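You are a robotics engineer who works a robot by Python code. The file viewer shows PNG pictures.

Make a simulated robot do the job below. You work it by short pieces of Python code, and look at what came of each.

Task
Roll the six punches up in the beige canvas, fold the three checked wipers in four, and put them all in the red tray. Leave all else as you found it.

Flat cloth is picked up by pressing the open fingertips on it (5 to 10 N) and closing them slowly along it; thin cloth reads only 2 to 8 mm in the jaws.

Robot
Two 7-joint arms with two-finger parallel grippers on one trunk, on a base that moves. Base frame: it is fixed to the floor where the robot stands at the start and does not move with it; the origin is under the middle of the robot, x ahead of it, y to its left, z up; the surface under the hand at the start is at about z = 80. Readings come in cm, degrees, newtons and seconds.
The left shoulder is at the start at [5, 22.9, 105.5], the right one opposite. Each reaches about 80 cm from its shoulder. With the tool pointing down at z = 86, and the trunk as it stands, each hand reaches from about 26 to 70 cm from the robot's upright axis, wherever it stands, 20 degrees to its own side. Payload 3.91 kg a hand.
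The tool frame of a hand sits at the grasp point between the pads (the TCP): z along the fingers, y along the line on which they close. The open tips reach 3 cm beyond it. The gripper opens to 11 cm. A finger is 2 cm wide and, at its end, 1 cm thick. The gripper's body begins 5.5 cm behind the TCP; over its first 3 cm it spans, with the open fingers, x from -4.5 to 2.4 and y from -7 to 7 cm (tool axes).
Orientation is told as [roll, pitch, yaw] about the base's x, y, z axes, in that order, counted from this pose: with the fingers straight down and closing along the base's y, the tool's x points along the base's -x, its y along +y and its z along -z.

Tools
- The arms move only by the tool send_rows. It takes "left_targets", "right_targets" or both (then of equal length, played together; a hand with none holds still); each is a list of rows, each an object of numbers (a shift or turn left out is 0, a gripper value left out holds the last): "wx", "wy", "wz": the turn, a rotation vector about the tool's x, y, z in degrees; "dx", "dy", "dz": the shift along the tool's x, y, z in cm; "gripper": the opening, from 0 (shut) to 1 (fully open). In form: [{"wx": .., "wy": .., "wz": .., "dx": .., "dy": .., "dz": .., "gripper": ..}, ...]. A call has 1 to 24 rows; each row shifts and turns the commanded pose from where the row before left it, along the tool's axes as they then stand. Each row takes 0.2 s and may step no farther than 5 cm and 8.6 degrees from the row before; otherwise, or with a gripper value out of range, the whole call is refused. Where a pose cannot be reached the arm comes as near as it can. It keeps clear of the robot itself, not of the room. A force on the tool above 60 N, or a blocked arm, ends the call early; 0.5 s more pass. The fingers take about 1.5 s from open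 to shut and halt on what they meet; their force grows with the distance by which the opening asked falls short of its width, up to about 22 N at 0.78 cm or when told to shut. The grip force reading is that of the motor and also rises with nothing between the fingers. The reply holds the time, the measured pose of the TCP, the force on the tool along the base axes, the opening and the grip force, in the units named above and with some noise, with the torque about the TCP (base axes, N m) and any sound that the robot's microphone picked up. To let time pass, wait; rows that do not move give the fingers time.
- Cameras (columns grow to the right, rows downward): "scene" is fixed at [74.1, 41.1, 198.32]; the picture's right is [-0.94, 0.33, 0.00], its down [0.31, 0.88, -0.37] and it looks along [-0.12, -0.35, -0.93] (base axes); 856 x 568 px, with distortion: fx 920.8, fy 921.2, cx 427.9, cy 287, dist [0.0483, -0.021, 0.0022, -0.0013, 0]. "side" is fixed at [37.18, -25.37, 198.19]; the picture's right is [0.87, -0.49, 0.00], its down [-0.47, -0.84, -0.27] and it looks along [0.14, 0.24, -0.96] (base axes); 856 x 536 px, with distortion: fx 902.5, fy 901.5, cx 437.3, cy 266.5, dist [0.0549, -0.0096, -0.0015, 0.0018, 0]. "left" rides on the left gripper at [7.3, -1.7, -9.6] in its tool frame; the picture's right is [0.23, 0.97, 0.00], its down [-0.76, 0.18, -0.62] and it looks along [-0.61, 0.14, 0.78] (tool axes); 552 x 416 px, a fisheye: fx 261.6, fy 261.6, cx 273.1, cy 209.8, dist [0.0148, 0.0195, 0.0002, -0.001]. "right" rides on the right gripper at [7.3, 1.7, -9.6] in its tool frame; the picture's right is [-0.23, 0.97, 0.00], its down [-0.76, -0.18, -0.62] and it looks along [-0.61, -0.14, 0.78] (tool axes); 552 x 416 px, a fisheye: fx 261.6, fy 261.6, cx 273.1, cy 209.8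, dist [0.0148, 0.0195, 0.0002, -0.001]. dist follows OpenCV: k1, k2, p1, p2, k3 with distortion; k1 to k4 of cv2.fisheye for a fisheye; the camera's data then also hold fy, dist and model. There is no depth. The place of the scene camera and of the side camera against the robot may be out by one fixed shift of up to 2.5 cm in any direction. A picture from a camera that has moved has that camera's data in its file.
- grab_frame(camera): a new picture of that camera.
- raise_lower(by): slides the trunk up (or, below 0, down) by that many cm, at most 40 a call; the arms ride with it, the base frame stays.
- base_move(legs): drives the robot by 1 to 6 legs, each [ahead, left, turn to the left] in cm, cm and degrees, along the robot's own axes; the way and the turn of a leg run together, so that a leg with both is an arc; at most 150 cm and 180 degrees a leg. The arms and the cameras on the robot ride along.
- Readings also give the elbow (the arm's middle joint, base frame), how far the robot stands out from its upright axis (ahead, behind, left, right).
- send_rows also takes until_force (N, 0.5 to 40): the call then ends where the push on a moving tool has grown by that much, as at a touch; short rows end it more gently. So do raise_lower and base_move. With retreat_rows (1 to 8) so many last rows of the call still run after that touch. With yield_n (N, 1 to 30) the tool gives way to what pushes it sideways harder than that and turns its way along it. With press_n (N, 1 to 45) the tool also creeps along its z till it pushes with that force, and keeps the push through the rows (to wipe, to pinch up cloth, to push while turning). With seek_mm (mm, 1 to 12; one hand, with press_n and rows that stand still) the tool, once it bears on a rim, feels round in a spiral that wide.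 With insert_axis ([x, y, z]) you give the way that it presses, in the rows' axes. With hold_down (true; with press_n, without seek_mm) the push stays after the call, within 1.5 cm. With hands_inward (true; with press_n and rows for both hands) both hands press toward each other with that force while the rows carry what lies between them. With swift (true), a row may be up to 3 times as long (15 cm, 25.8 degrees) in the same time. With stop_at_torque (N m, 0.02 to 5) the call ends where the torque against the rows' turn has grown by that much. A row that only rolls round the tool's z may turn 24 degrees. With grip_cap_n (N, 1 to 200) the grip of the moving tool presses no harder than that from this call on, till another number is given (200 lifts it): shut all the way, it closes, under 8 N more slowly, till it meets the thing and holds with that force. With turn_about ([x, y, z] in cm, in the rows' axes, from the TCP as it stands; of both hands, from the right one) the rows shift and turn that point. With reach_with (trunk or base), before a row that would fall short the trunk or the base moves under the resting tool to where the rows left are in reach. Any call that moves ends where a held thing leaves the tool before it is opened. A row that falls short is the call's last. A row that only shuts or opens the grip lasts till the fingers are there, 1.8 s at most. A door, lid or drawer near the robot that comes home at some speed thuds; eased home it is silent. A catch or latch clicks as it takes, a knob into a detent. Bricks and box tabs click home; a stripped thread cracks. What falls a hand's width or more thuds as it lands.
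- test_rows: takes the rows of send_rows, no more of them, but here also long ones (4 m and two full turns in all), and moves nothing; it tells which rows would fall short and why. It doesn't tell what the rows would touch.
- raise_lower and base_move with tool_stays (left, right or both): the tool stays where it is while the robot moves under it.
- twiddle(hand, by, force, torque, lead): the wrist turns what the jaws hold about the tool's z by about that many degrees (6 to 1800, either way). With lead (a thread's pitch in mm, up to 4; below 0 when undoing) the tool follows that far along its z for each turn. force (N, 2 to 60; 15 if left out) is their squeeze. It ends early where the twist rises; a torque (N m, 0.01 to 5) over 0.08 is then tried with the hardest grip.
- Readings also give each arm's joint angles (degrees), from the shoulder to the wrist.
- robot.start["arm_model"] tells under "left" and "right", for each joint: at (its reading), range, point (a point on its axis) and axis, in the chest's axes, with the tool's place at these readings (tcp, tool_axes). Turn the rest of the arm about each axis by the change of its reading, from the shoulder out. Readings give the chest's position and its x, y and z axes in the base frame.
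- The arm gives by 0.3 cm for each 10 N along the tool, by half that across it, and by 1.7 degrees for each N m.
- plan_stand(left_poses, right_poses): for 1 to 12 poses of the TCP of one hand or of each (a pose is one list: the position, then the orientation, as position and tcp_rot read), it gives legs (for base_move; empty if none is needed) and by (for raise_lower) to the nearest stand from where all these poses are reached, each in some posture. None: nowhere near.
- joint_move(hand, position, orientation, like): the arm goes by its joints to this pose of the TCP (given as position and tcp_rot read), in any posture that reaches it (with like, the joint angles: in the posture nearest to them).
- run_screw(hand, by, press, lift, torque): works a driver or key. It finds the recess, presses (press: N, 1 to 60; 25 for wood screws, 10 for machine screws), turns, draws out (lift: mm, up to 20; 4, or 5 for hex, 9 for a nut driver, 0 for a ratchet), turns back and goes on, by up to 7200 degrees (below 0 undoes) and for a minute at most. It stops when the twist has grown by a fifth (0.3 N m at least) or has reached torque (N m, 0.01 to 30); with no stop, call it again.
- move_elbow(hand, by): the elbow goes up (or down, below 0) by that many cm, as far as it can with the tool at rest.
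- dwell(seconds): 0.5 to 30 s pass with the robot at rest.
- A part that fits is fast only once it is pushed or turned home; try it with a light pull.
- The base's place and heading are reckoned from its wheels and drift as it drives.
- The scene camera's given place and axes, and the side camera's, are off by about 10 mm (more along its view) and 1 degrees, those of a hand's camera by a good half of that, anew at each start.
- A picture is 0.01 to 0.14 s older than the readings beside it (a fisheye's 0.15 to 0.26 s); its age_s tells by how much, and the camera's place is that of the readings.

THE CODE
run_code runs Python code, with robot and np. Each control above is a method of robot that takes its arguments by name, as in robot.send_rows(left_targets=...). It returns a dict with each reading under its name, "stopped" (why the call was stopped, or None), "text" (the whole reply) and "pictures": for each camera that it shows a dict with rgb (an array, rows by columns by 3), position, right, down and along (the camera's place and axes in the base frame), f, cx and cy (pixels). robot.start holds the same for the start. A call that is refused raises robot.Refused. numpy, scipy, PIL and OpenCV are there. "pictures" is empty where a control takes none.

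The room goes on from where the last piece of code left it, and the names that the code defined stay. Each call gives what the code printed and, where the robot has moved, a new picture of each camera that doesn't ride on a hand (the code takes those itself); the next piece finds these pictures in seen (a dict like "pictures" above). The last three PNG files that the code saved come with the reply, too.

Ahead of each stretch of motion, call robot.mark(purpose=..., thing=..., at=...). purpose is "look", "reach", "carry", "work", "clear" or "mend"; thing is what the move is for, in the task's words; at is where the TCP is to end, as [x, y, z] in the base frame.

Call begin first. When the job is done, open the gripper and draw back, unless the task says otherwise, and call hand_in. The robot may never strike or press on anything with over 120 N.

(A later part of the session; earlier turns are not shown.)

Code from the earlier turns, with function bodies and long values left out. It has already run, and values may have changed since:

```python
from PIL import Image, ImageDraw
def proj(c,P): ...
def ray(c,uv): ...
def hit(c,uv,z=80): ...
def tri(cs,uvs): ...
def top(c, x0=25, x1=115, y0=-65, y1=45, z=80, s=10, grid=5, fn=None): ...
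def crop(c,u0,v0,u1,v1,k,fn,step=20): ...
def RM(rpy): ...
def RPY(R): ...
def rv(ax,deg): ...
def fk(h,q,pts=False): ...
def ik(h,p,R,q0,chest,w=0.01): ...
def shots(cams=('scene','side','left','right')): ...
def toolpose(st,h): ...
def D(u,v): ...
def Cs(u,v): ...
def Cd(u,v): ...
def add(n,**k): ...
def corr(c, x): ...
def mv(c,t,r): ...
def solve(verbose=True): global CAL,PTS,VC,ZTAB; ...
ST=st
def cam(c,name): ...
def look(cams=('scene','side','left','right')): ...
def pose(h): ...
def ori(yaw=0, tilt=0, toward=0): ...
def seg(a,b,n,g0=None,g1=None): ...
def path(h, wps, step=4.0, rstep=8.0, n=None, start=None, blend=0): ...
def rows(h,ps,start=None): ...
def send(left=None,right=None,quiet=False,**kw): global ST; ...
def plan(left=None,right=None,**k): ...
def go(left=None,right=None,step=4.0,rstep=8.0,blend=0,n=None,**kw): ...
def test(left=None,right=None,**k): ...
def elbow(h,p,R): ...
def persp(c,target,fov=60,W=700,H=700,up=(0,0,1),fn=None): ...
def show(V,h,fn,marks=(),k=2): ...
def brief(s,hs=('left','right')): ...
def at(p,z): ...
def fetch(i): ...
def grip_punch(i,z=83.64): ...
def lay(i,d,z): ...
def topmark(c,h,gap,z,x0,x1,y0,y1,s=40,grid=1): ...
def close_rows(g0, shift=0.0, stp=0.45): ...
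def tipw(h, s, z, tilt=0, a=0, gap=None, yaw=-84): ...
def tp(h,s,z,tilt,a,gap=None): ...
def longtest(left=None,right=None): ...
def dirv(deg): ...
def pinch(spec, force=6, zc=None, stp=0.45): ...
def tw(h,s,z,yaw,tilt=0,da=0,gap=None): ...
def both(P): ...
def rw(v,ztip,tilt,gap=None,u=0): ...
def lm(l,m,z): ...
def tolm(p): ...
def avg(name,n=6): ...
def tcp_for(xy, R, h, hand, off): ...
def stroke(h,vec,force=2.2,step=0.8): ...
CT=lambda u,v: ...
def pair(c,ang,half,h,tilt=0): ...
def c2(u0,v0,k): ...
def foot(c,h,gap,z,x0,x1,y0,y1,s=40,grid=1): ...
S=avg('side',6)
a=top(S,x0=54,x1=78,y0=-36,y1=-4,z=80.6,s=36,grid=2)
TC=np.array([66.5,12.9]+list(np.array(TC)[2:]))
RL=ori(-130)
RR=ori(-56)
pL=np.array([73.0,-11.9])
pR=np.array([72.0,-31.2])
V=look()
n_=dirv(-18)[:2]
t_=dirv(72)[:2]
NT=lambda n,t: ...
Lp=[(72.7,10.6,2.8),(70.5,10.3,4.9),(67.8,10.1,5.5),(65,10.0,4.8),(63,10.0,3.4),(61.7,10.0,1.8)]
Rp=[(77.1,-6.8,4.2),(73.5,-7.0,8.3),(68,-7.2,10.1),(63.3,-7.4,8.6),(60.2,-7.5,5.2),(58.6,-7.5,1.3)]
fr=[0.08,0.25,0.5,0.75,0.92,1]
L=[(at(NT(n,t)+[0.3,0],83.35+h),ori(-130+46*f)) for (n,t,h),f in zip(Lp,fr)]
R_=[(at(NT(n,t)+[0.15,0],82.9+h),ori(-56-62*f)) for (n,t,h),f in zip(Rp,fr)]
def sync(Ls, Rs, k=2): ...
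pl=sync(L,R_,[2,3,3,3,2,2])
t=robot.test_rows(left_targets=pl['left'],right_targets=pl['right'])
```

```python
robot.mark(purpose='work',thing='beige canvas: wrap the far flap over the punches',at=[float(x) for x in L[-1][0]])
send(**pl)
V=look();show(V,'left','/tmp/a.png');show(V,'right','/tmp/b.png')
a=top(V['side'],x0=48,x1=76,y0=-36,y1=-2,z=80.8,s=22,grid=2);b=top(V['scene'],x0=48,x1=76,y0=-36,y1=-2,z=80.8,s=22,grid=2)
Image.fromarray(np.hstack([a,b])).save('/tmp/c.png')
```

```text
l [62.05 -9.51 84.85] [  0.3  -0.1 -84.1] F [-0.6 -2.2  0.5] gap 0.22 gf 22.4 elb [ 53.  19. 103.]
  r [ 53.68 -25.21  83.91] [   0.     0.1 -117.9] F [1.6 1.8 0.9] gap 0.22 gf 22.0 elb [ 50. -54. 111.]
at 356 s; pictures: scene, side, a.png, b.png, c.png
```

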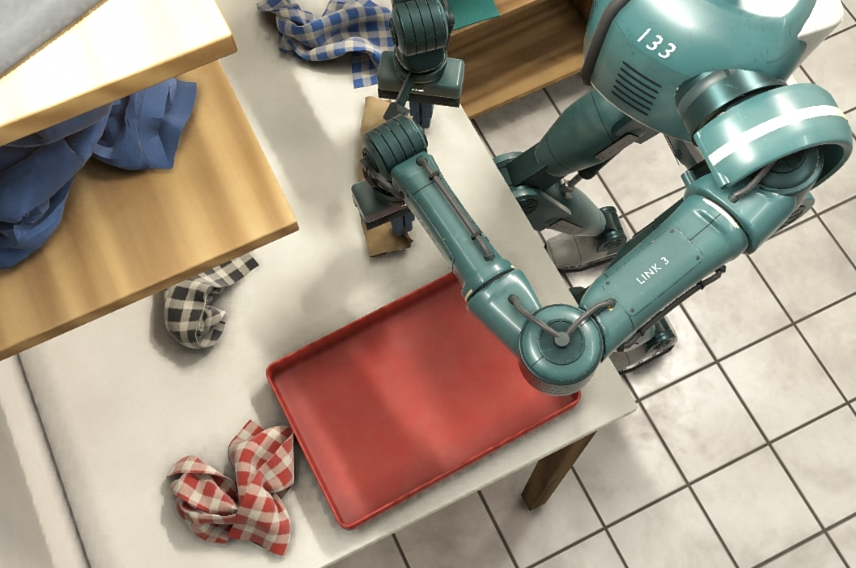

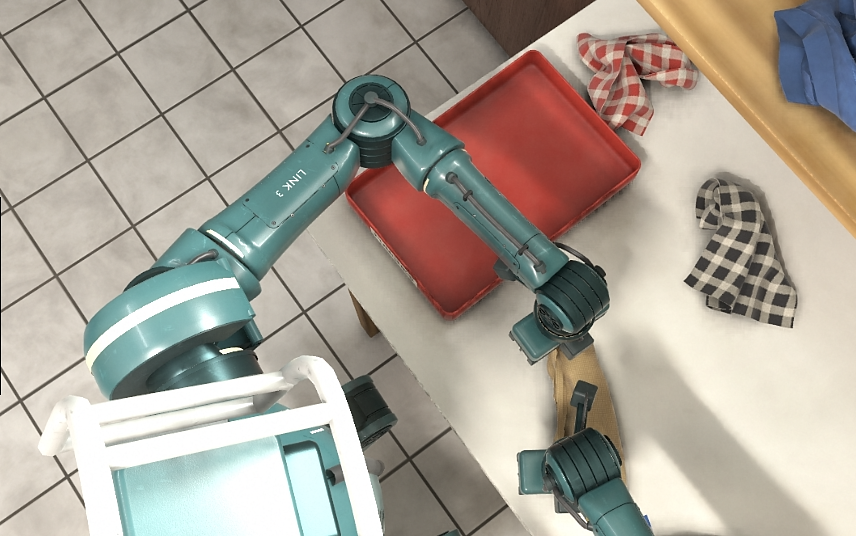

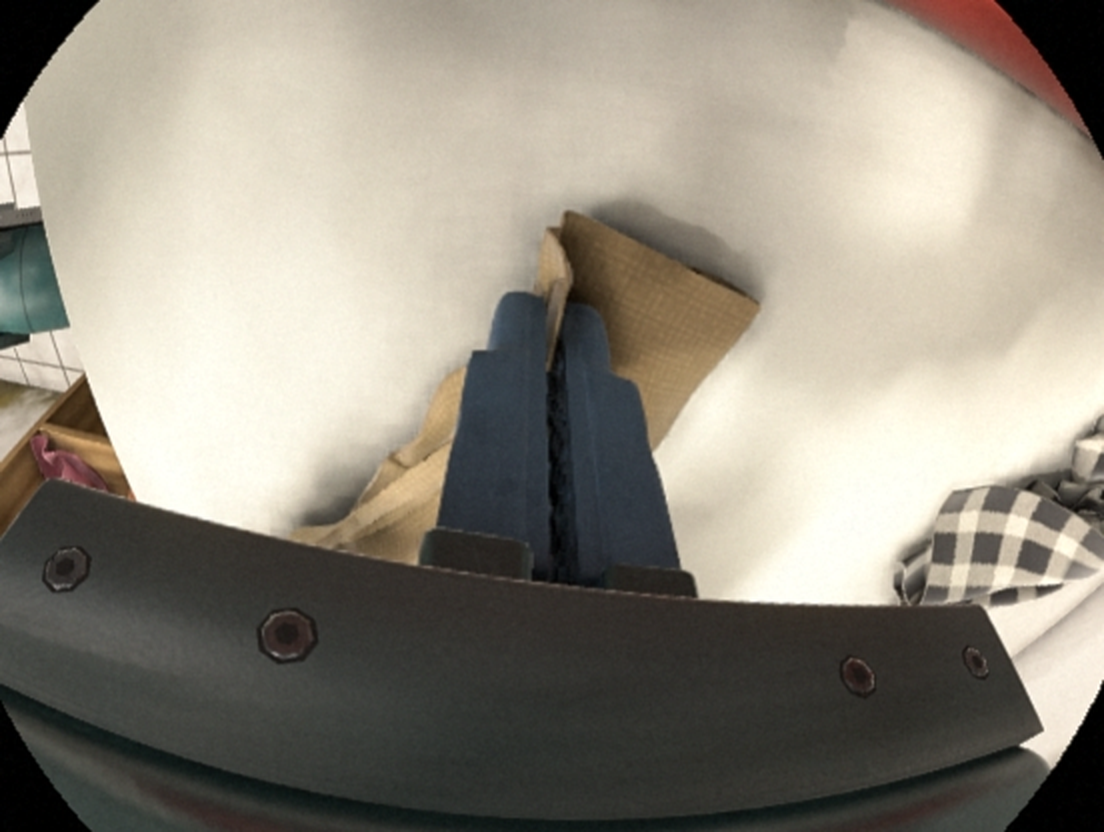

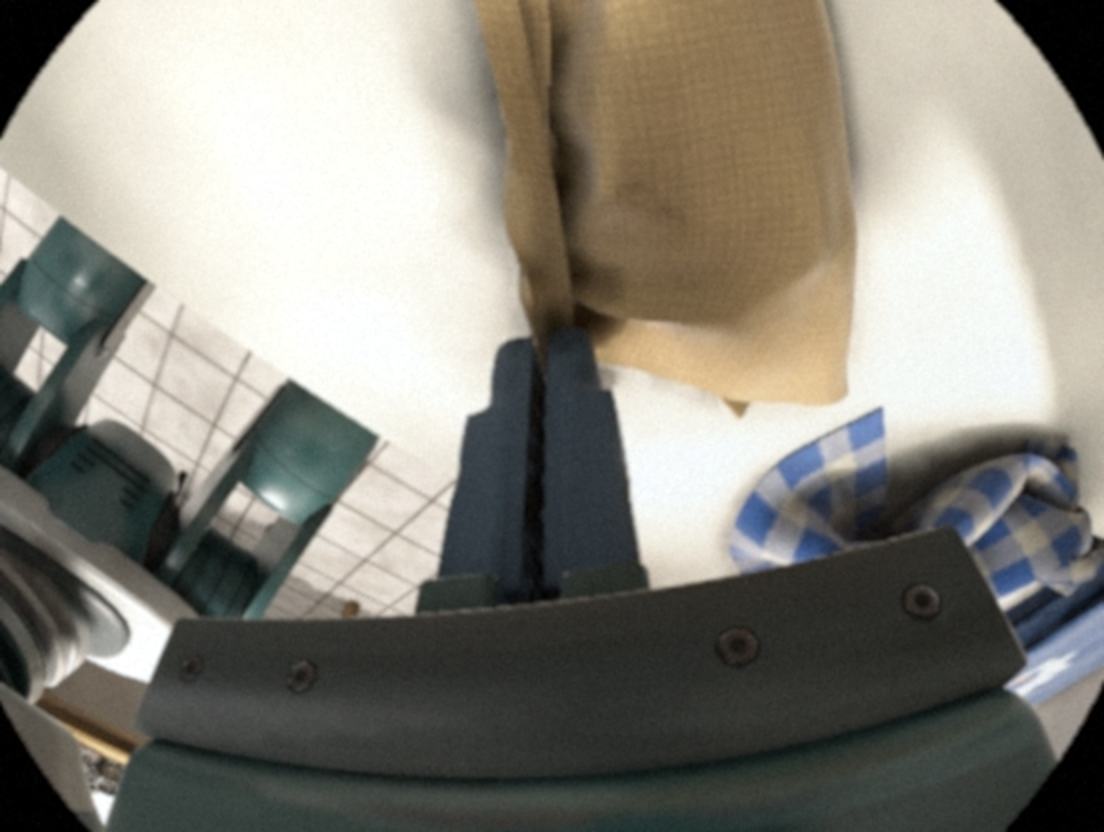

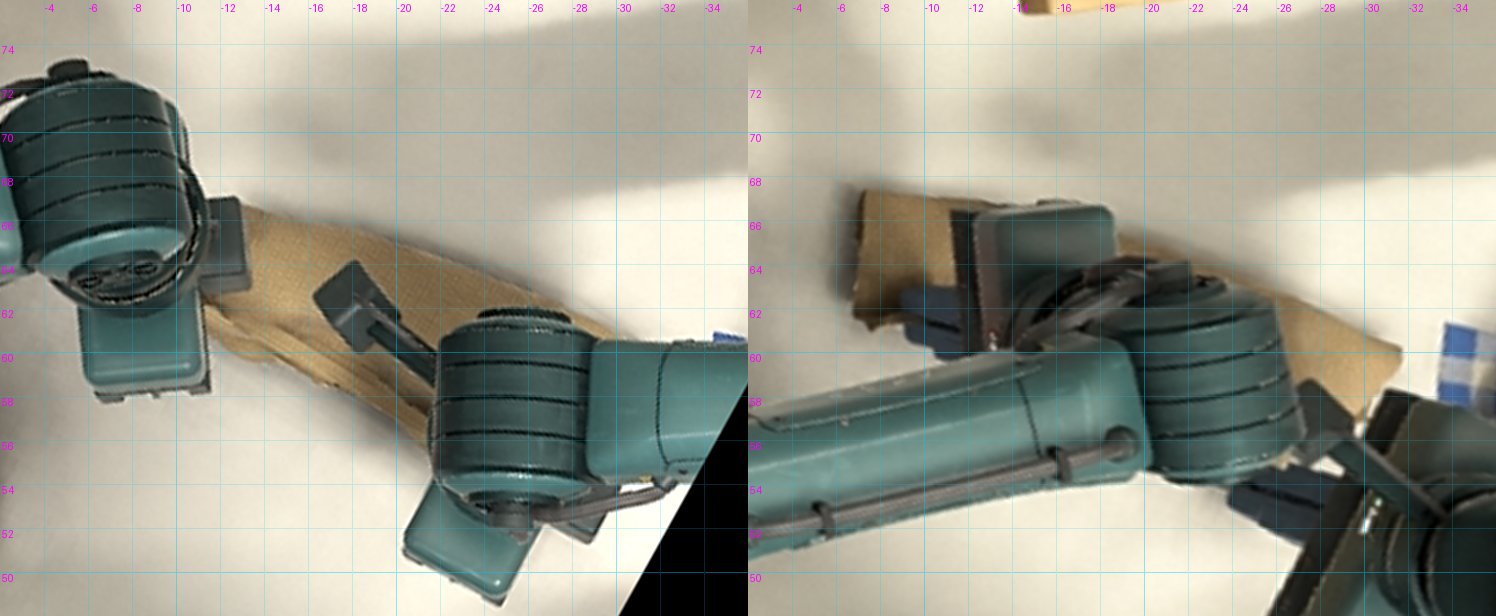

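```python
pl_,Rl=pose('left');pr_,Rr=pose('right')
robot.mark(purpose='clear',thing='beige canvas tail',at=[float(x) for x in pl_+[0,0,3]])
go(left=[(pl_+[-0.3,0,-0.6],Rl)],right=[(pr_+[-0.3,0,-0.6],Rr)],n=1,quiet=True)
send(left=[{'gripper':2.4/11},{}],right=[{'gripper':2.4/11},{}],quiet=True)
RE=ori(-108)
eL=NT(64.9,10.8)+[0.3,0];eR=NT(64.8,-9.3)+[0.15,0]
robot.mark(purpose='reach',thing='ends of the canvas roll',at=[float(eL[0]),float(eL[1]),83.7])
go(left=[(pl_+[-0.5,0,3.2],Rl,2.6),(at(eL,89.5),RE,7.0)],right=[(pr_+[-0.5,0,3.6],Rr,2.6),(at(eR,89.0),RE,7.0)],step=2.2,blend=0.7)
V=look();show(V,'left','/tmp/a.png');show(V,'right','/tmp/b.png')
a=top(V['side'],x0=48,x1=76,y0=-36,y1=-2,z=80.8,s=22,grid=2);b=top(V['scene'],x0=48,x1=76,y0=-36,y1=-2,z=80.8,s=22,grid=2)
Image.fromarray(np.hstack([a,b])).save('/tmp/c.png')
```

```text
l [65.39 -9.8  89.47] [   0.     0.2 -108.2] F [-0.3  0.1 -0.2] gap 6.96 gf 0.0 elb [ 53.  18. 105.]
  r [ 58.91 -28.87  88.98] [  -0.2   -0.4 -107.9] F [0.3 0.6 0.5] gap 6.96 gf 0.0 elb [ 48. -56. 112.]
at 360 s; pictures: scene, side, a.png, b.png, c.png
```

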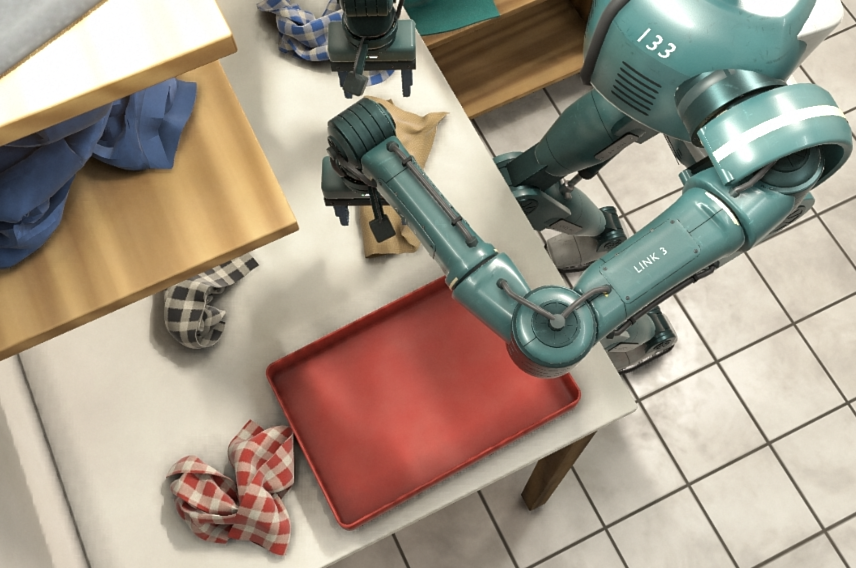

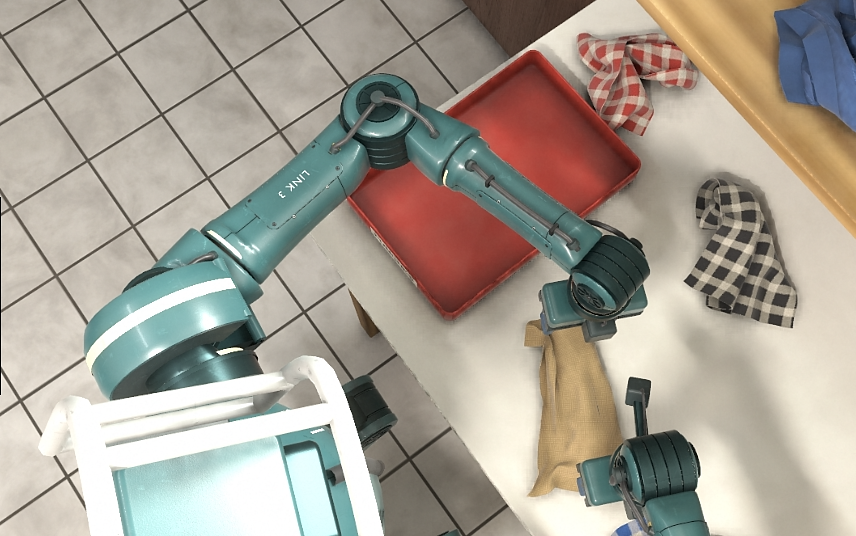

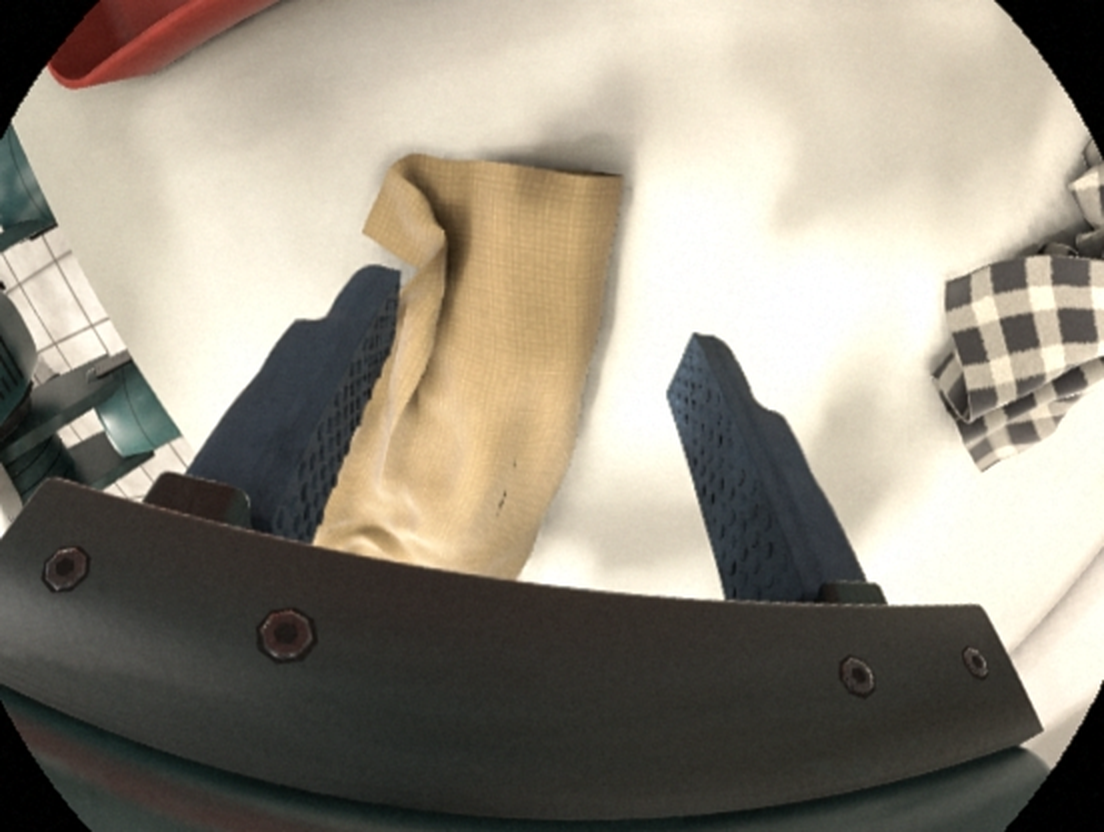

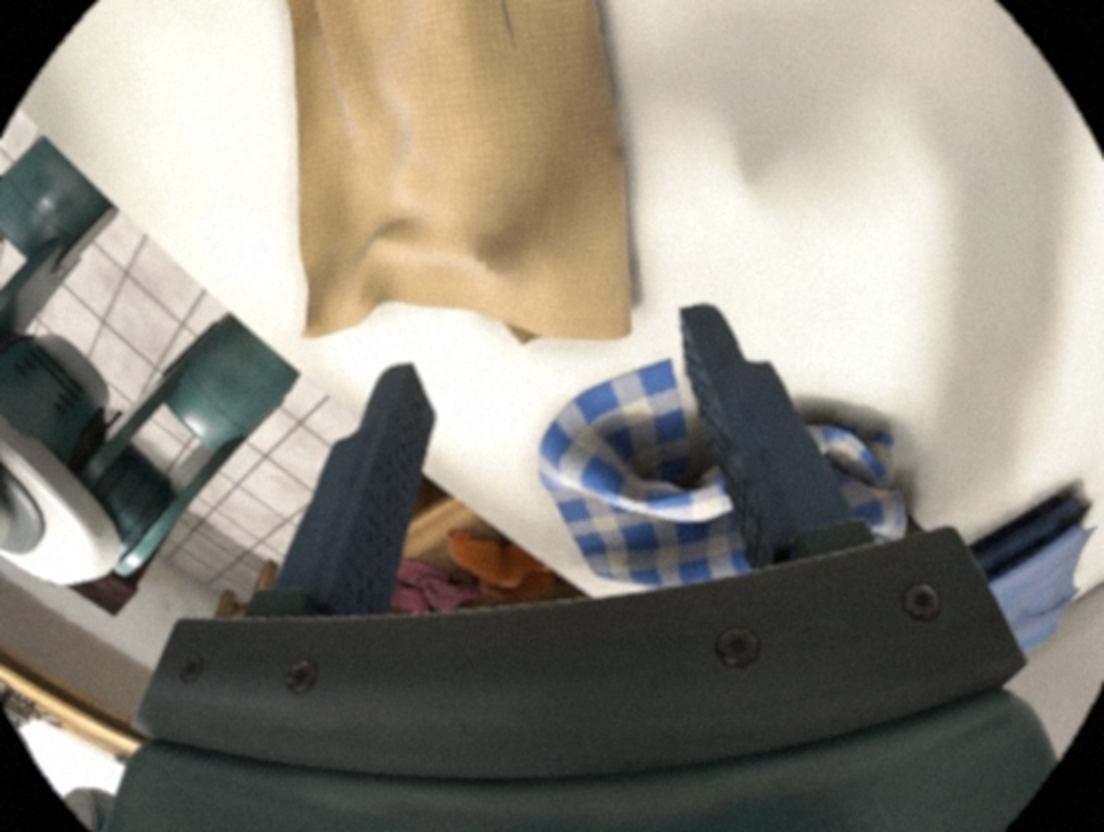

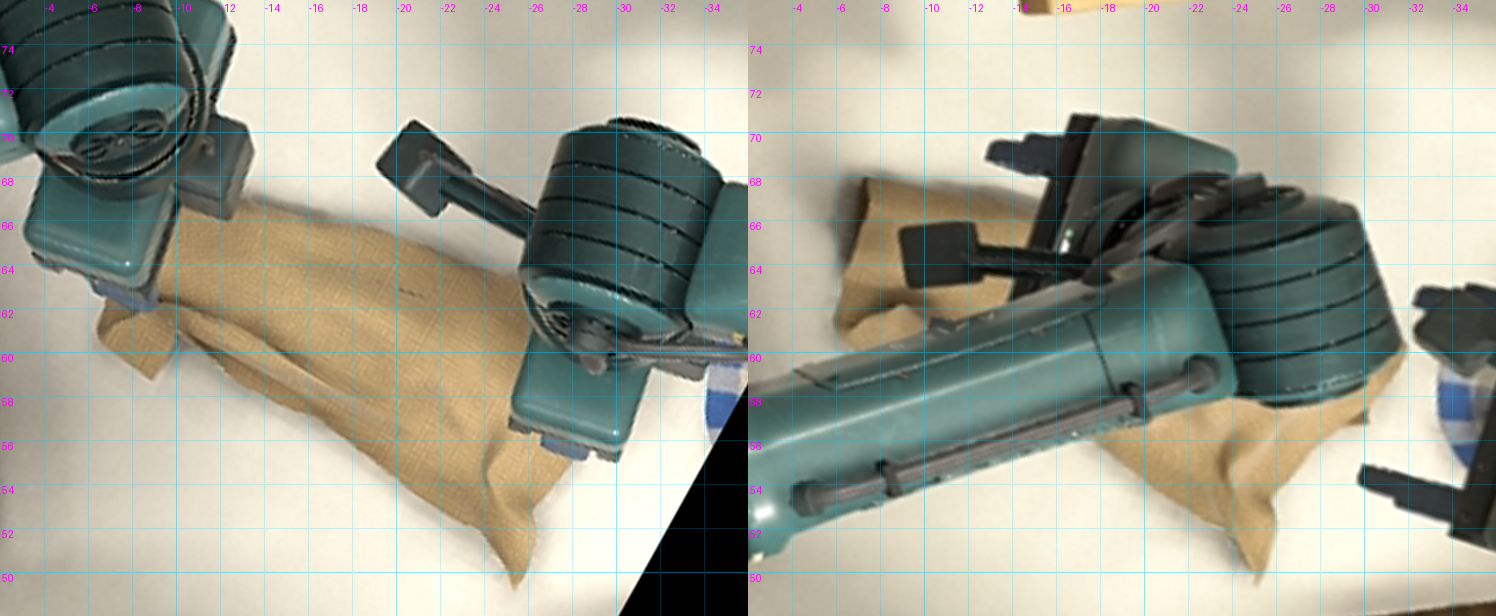

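```python
Lc=avg('left',4);Rc=avg('right',4)
def overlay(im,pts,x1,y1,s,col=(0,255,0)):
    im=Image.fromarray(im);d=ImageDraw.Draw(im)
    for q in pts:
        q=np.atleast_2d(q)
        if len(q)==1:
            u,v=(y1-q[0,1])*s,(x1-q[0,0])*s;d.ellipse([u-4,v-4,u+4,v+4],outline=col,width=2)
        else: d.line([((y1-w[1])*s,(x1-w[0])*s) for w in q],fill=col,width=2)
    return np.array(im)
a=overlay(topmark(Lc,'left',7.0,80.9,56,72,-18,-3,s=45),[[[66.6,-13.2],[62,-27.6]],[[61.9,-11.2],[57.5,-25.4]]],72,-3,45)
b=overlay(topmark(Rc,'right',7.0,80.4,50,66,-35,-20,s=45),[[[66.6,-13.2],[62,-27.6]],[[61.9,-11.2],[57.5,-25.4]]],66,-20,45)
Image.fromarray(np.hstack([a,b])).save('/tmp/a.png')
```

```text
at 360 s; pictures: a.png
```

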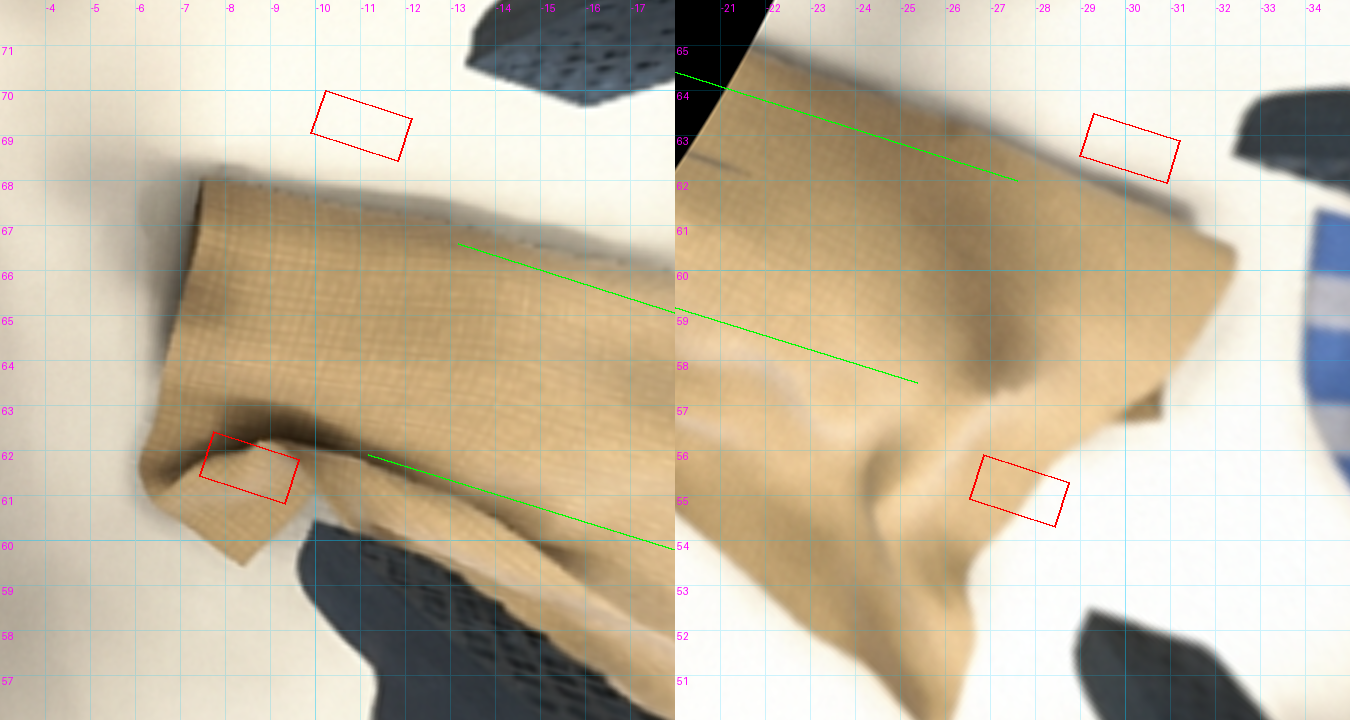

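```python
eL=np.array([64.75,-9.6]);eR=NT(64.9,-9.3)+[0.15,0]
robot.mark(purpose='reach',thing='ends of the canvas roll',at=[float(eL[0]),float(eL[1]),83.4])
go(left=[(at(eL,85.8),RE,7.3)],right=[(at(eR,85.3),RE,7.4)],step=2.0,quiet=True)
pinch({'left':(eL,RE,7.3,[0,0,0]),'right':(eR,RE,7.4,[0,0,0])},force=4.5,stp=0.6)
V=look();show(V,'left','/tmp/a.png');show(V,'right','/tmp/b.png')
print(ST['text'])
```

```text
l [64.75 -9.61 83.37] [  -0.1    0.3 -108.3] F [-0.3  0.4  1.9] gap 7.25 gf 0.1 elb [ 53.  18. 102.]
  r [ 58.99 -28.86  82.96] [   0.3    0.  -108.5] F [0.5 0.5 1.9] gap 7.36 gf 0.1 elb [ 49. -56. 110.]
  l [64.7  -9.68 83.43] [  -0.2    0.2 -108.2] F [0.1 0.3 4.3] gap 0.67 gf 8.5 elb [ 53.  18. 102.]
  r [ 58.98 -28.86  82.91] [   0.3    0.4 -108.3] F [ 0.4 -0.1  4.8] gap 0.74 gf 9.4 elb [ 49. -56. 110.]
clock: 372.6
left_position: [64.7, -9.68, 83.43]
left_tcp_rot: [-0.2, 0.2, -108.2]
left_force: [0.1, 0.3, 4.3]
left_mean force: [-0.4, 0.14, 4.53]
left_torque: [-0.03, 0.02, 0.01]
left_finger_gap: 0.67
left_gripper_force: 8.5
left_joint angles: [83.0, 22.0, -87.5, 93.4, 83.6, -90.5, -37.0]
left_elbow: [53.18, 18.02, 102.5]
right_position: [58.98, -28.86, 82.91]
right_tcp_rot: [0.3, 0.4, -108.3]
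right_force: [0.4, -0.1, 4.8]
right_mean force: [0.06, 0.22, 4.46]
right_torque: [-0.03, 0.05, 0.0]
right_finger_gap: 0.74
right_gripper_force: 9.4
right_joint angles: [100.4, 40.2, -110.1, 115.0, -88.6, 74.2, 1.6]
right_elbow: [48.71, -56.1, 109.8]
left joints allow a turn about the tool's z of: [130.0, -210.0]
right joints allow a turn about the tool's z of: [170.0, -170.0]
trunk travel left (down, up): [-28.0, 22.3]
robot x, y, heading: [18.93, -14.07, 0.1]
stands out: [52.0, 30.0, 38.0, 48.0]
chest position: [18.95, -14.72, 105.98]
chest axes: [[1.0, 0.0022, 0.0006], [-0.0022, 1.0, 0.0], [-0.0006, 0.0, 1.0]]
at 375 s; pictures: scene, side, a.png, b.png
```

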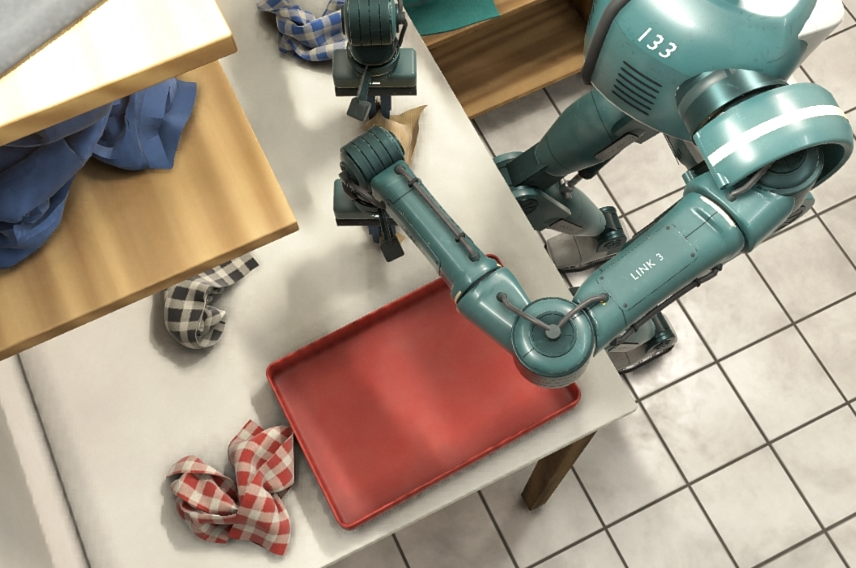

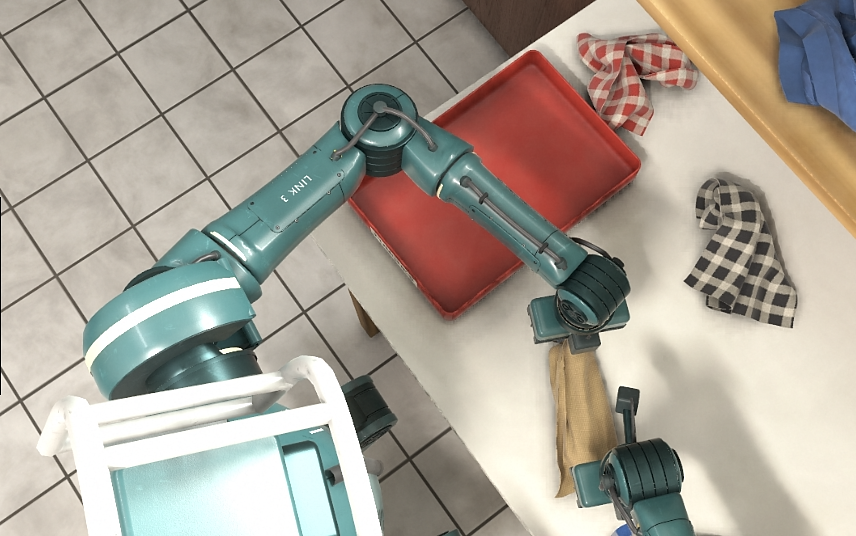

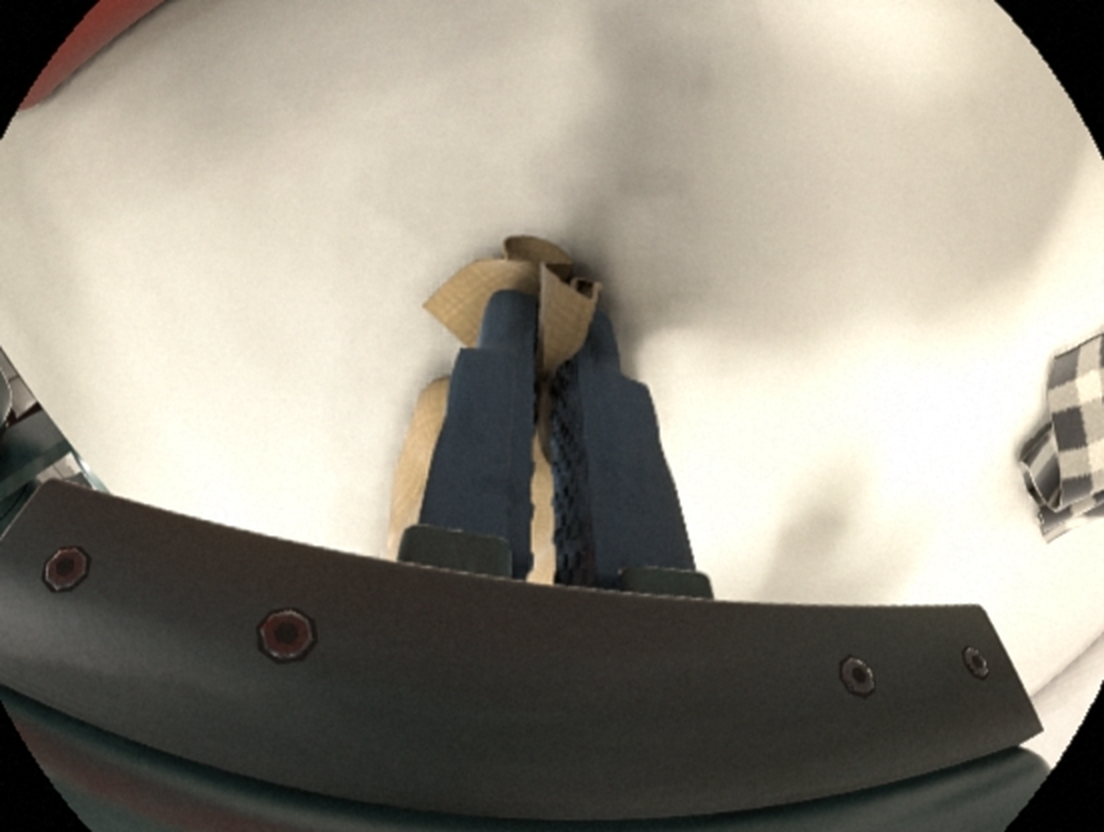

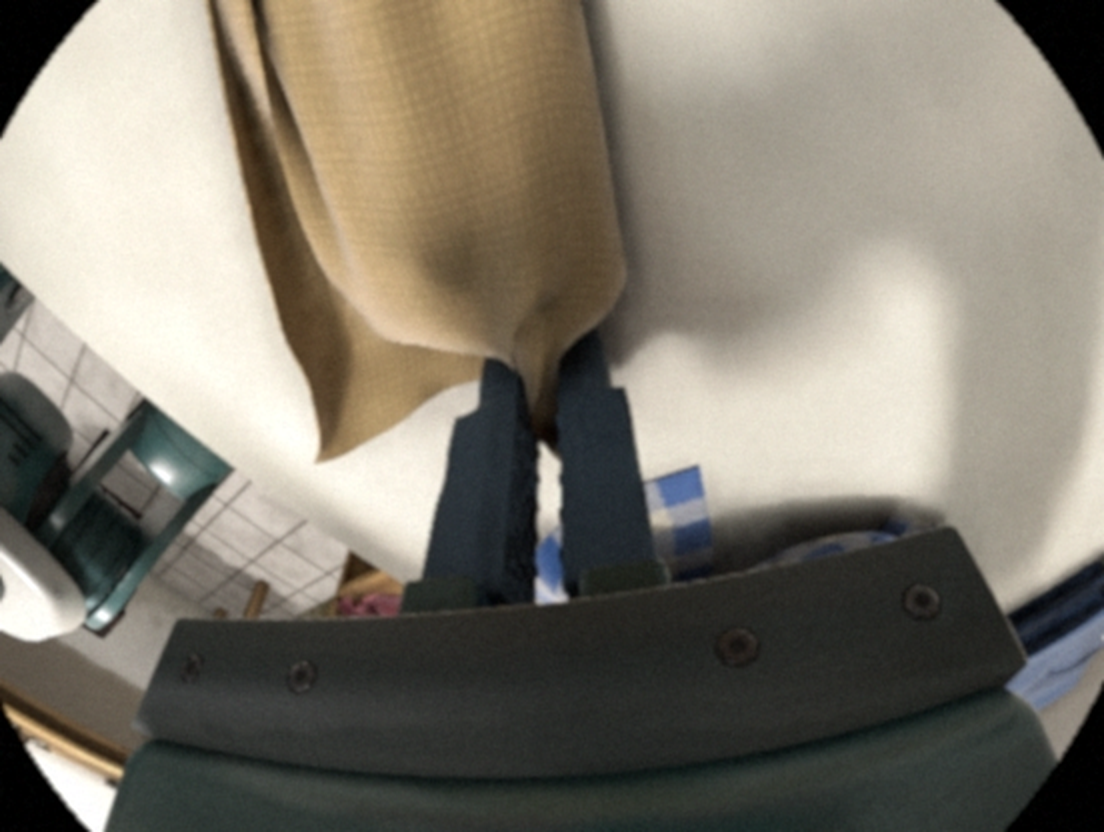

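```python
robot.mark(purpose='work',thing='ends of the canvas roll: firm the grip',at=[64.7,-9.7,83.6])
send(left=[{'gripper':0.005,'dz':-0.15},{},{}],right=[{'gripper':0.005,'dz':-0.15},{},{}])
send(left=[{'gripper':0.0},{},{}],right=[{'gripper':0.0},{},{}])
```

```text
l [64.73 -9.65 83.46] [  -0.2    0.1 -108.2] F [ 0.2 -0.5  2.7] gap 0.63 gf 8.4 elb [ 53.  18. 102.]
  r [ 58.99 -28.88  82.95] [   0.2    0.4 -108.3] F [0.9 0.3 1. ] gap 0.74 gf 9.1 elb [ 49. -56. 110.]
  l [64.73 -9.64 83.46] [  -0.2    0.1 -108.2] F [ 0.1 -0.6  2.8] gap 0.63 gf 8.5 elb [ 53.  18. 102.]
  r [ 58.99 -28.87  82.95] [   0.2    0.4 -108.3] F [0.9 0.3 1.1] gap 0.74 gf 8.9 elb [ 49. -56. 110.]
at 377 s; pictures: scene, side
```

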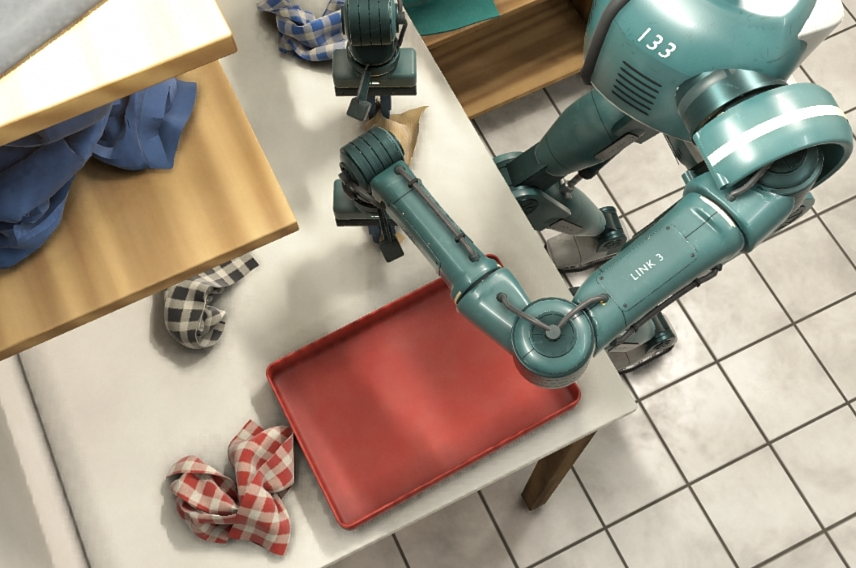

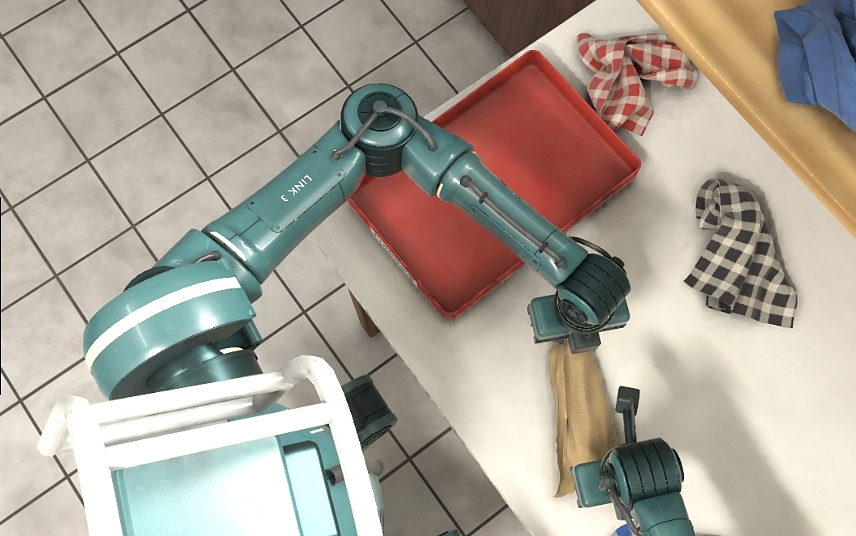

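```python
send(left=[{'gripper':0.034},{}],right=[{'gripper':0.034},{}])
send(left=[{'gripper':0.004},{},{},{}],right=[{'gripper':0.004},{},{},{}])
```

```text
l [64.73 -9.64 83.46] [  -0.2    0.1 -108.2] F [-0.2 -0.7  3.1] gap 0.63 gf 8.3 elb [ 53.  18. 102.]
  r [ 58.98 -28.87  82.95] [   0.2    0.4 -108.2] F [0.9 0.3 1. ] gap 0.74 gf 8.8 elb [ 49. -56. 110.]
  l [64.73 -9.64 83.46] [  -0.2    0.1 -108.2] F [ 0.2 -0.7  2.9] gap 0.63 gf 8.3 elb [ 53.  18. 102.]
  r [ 58.98 -28.87  82.95] [   0.2    0.4 -108.3] F [0.8 0.3 1. ] gap 0.74 gf 9.1 elb [ 49. -56. 110.]
at 383 s; pictures: scene, side
```

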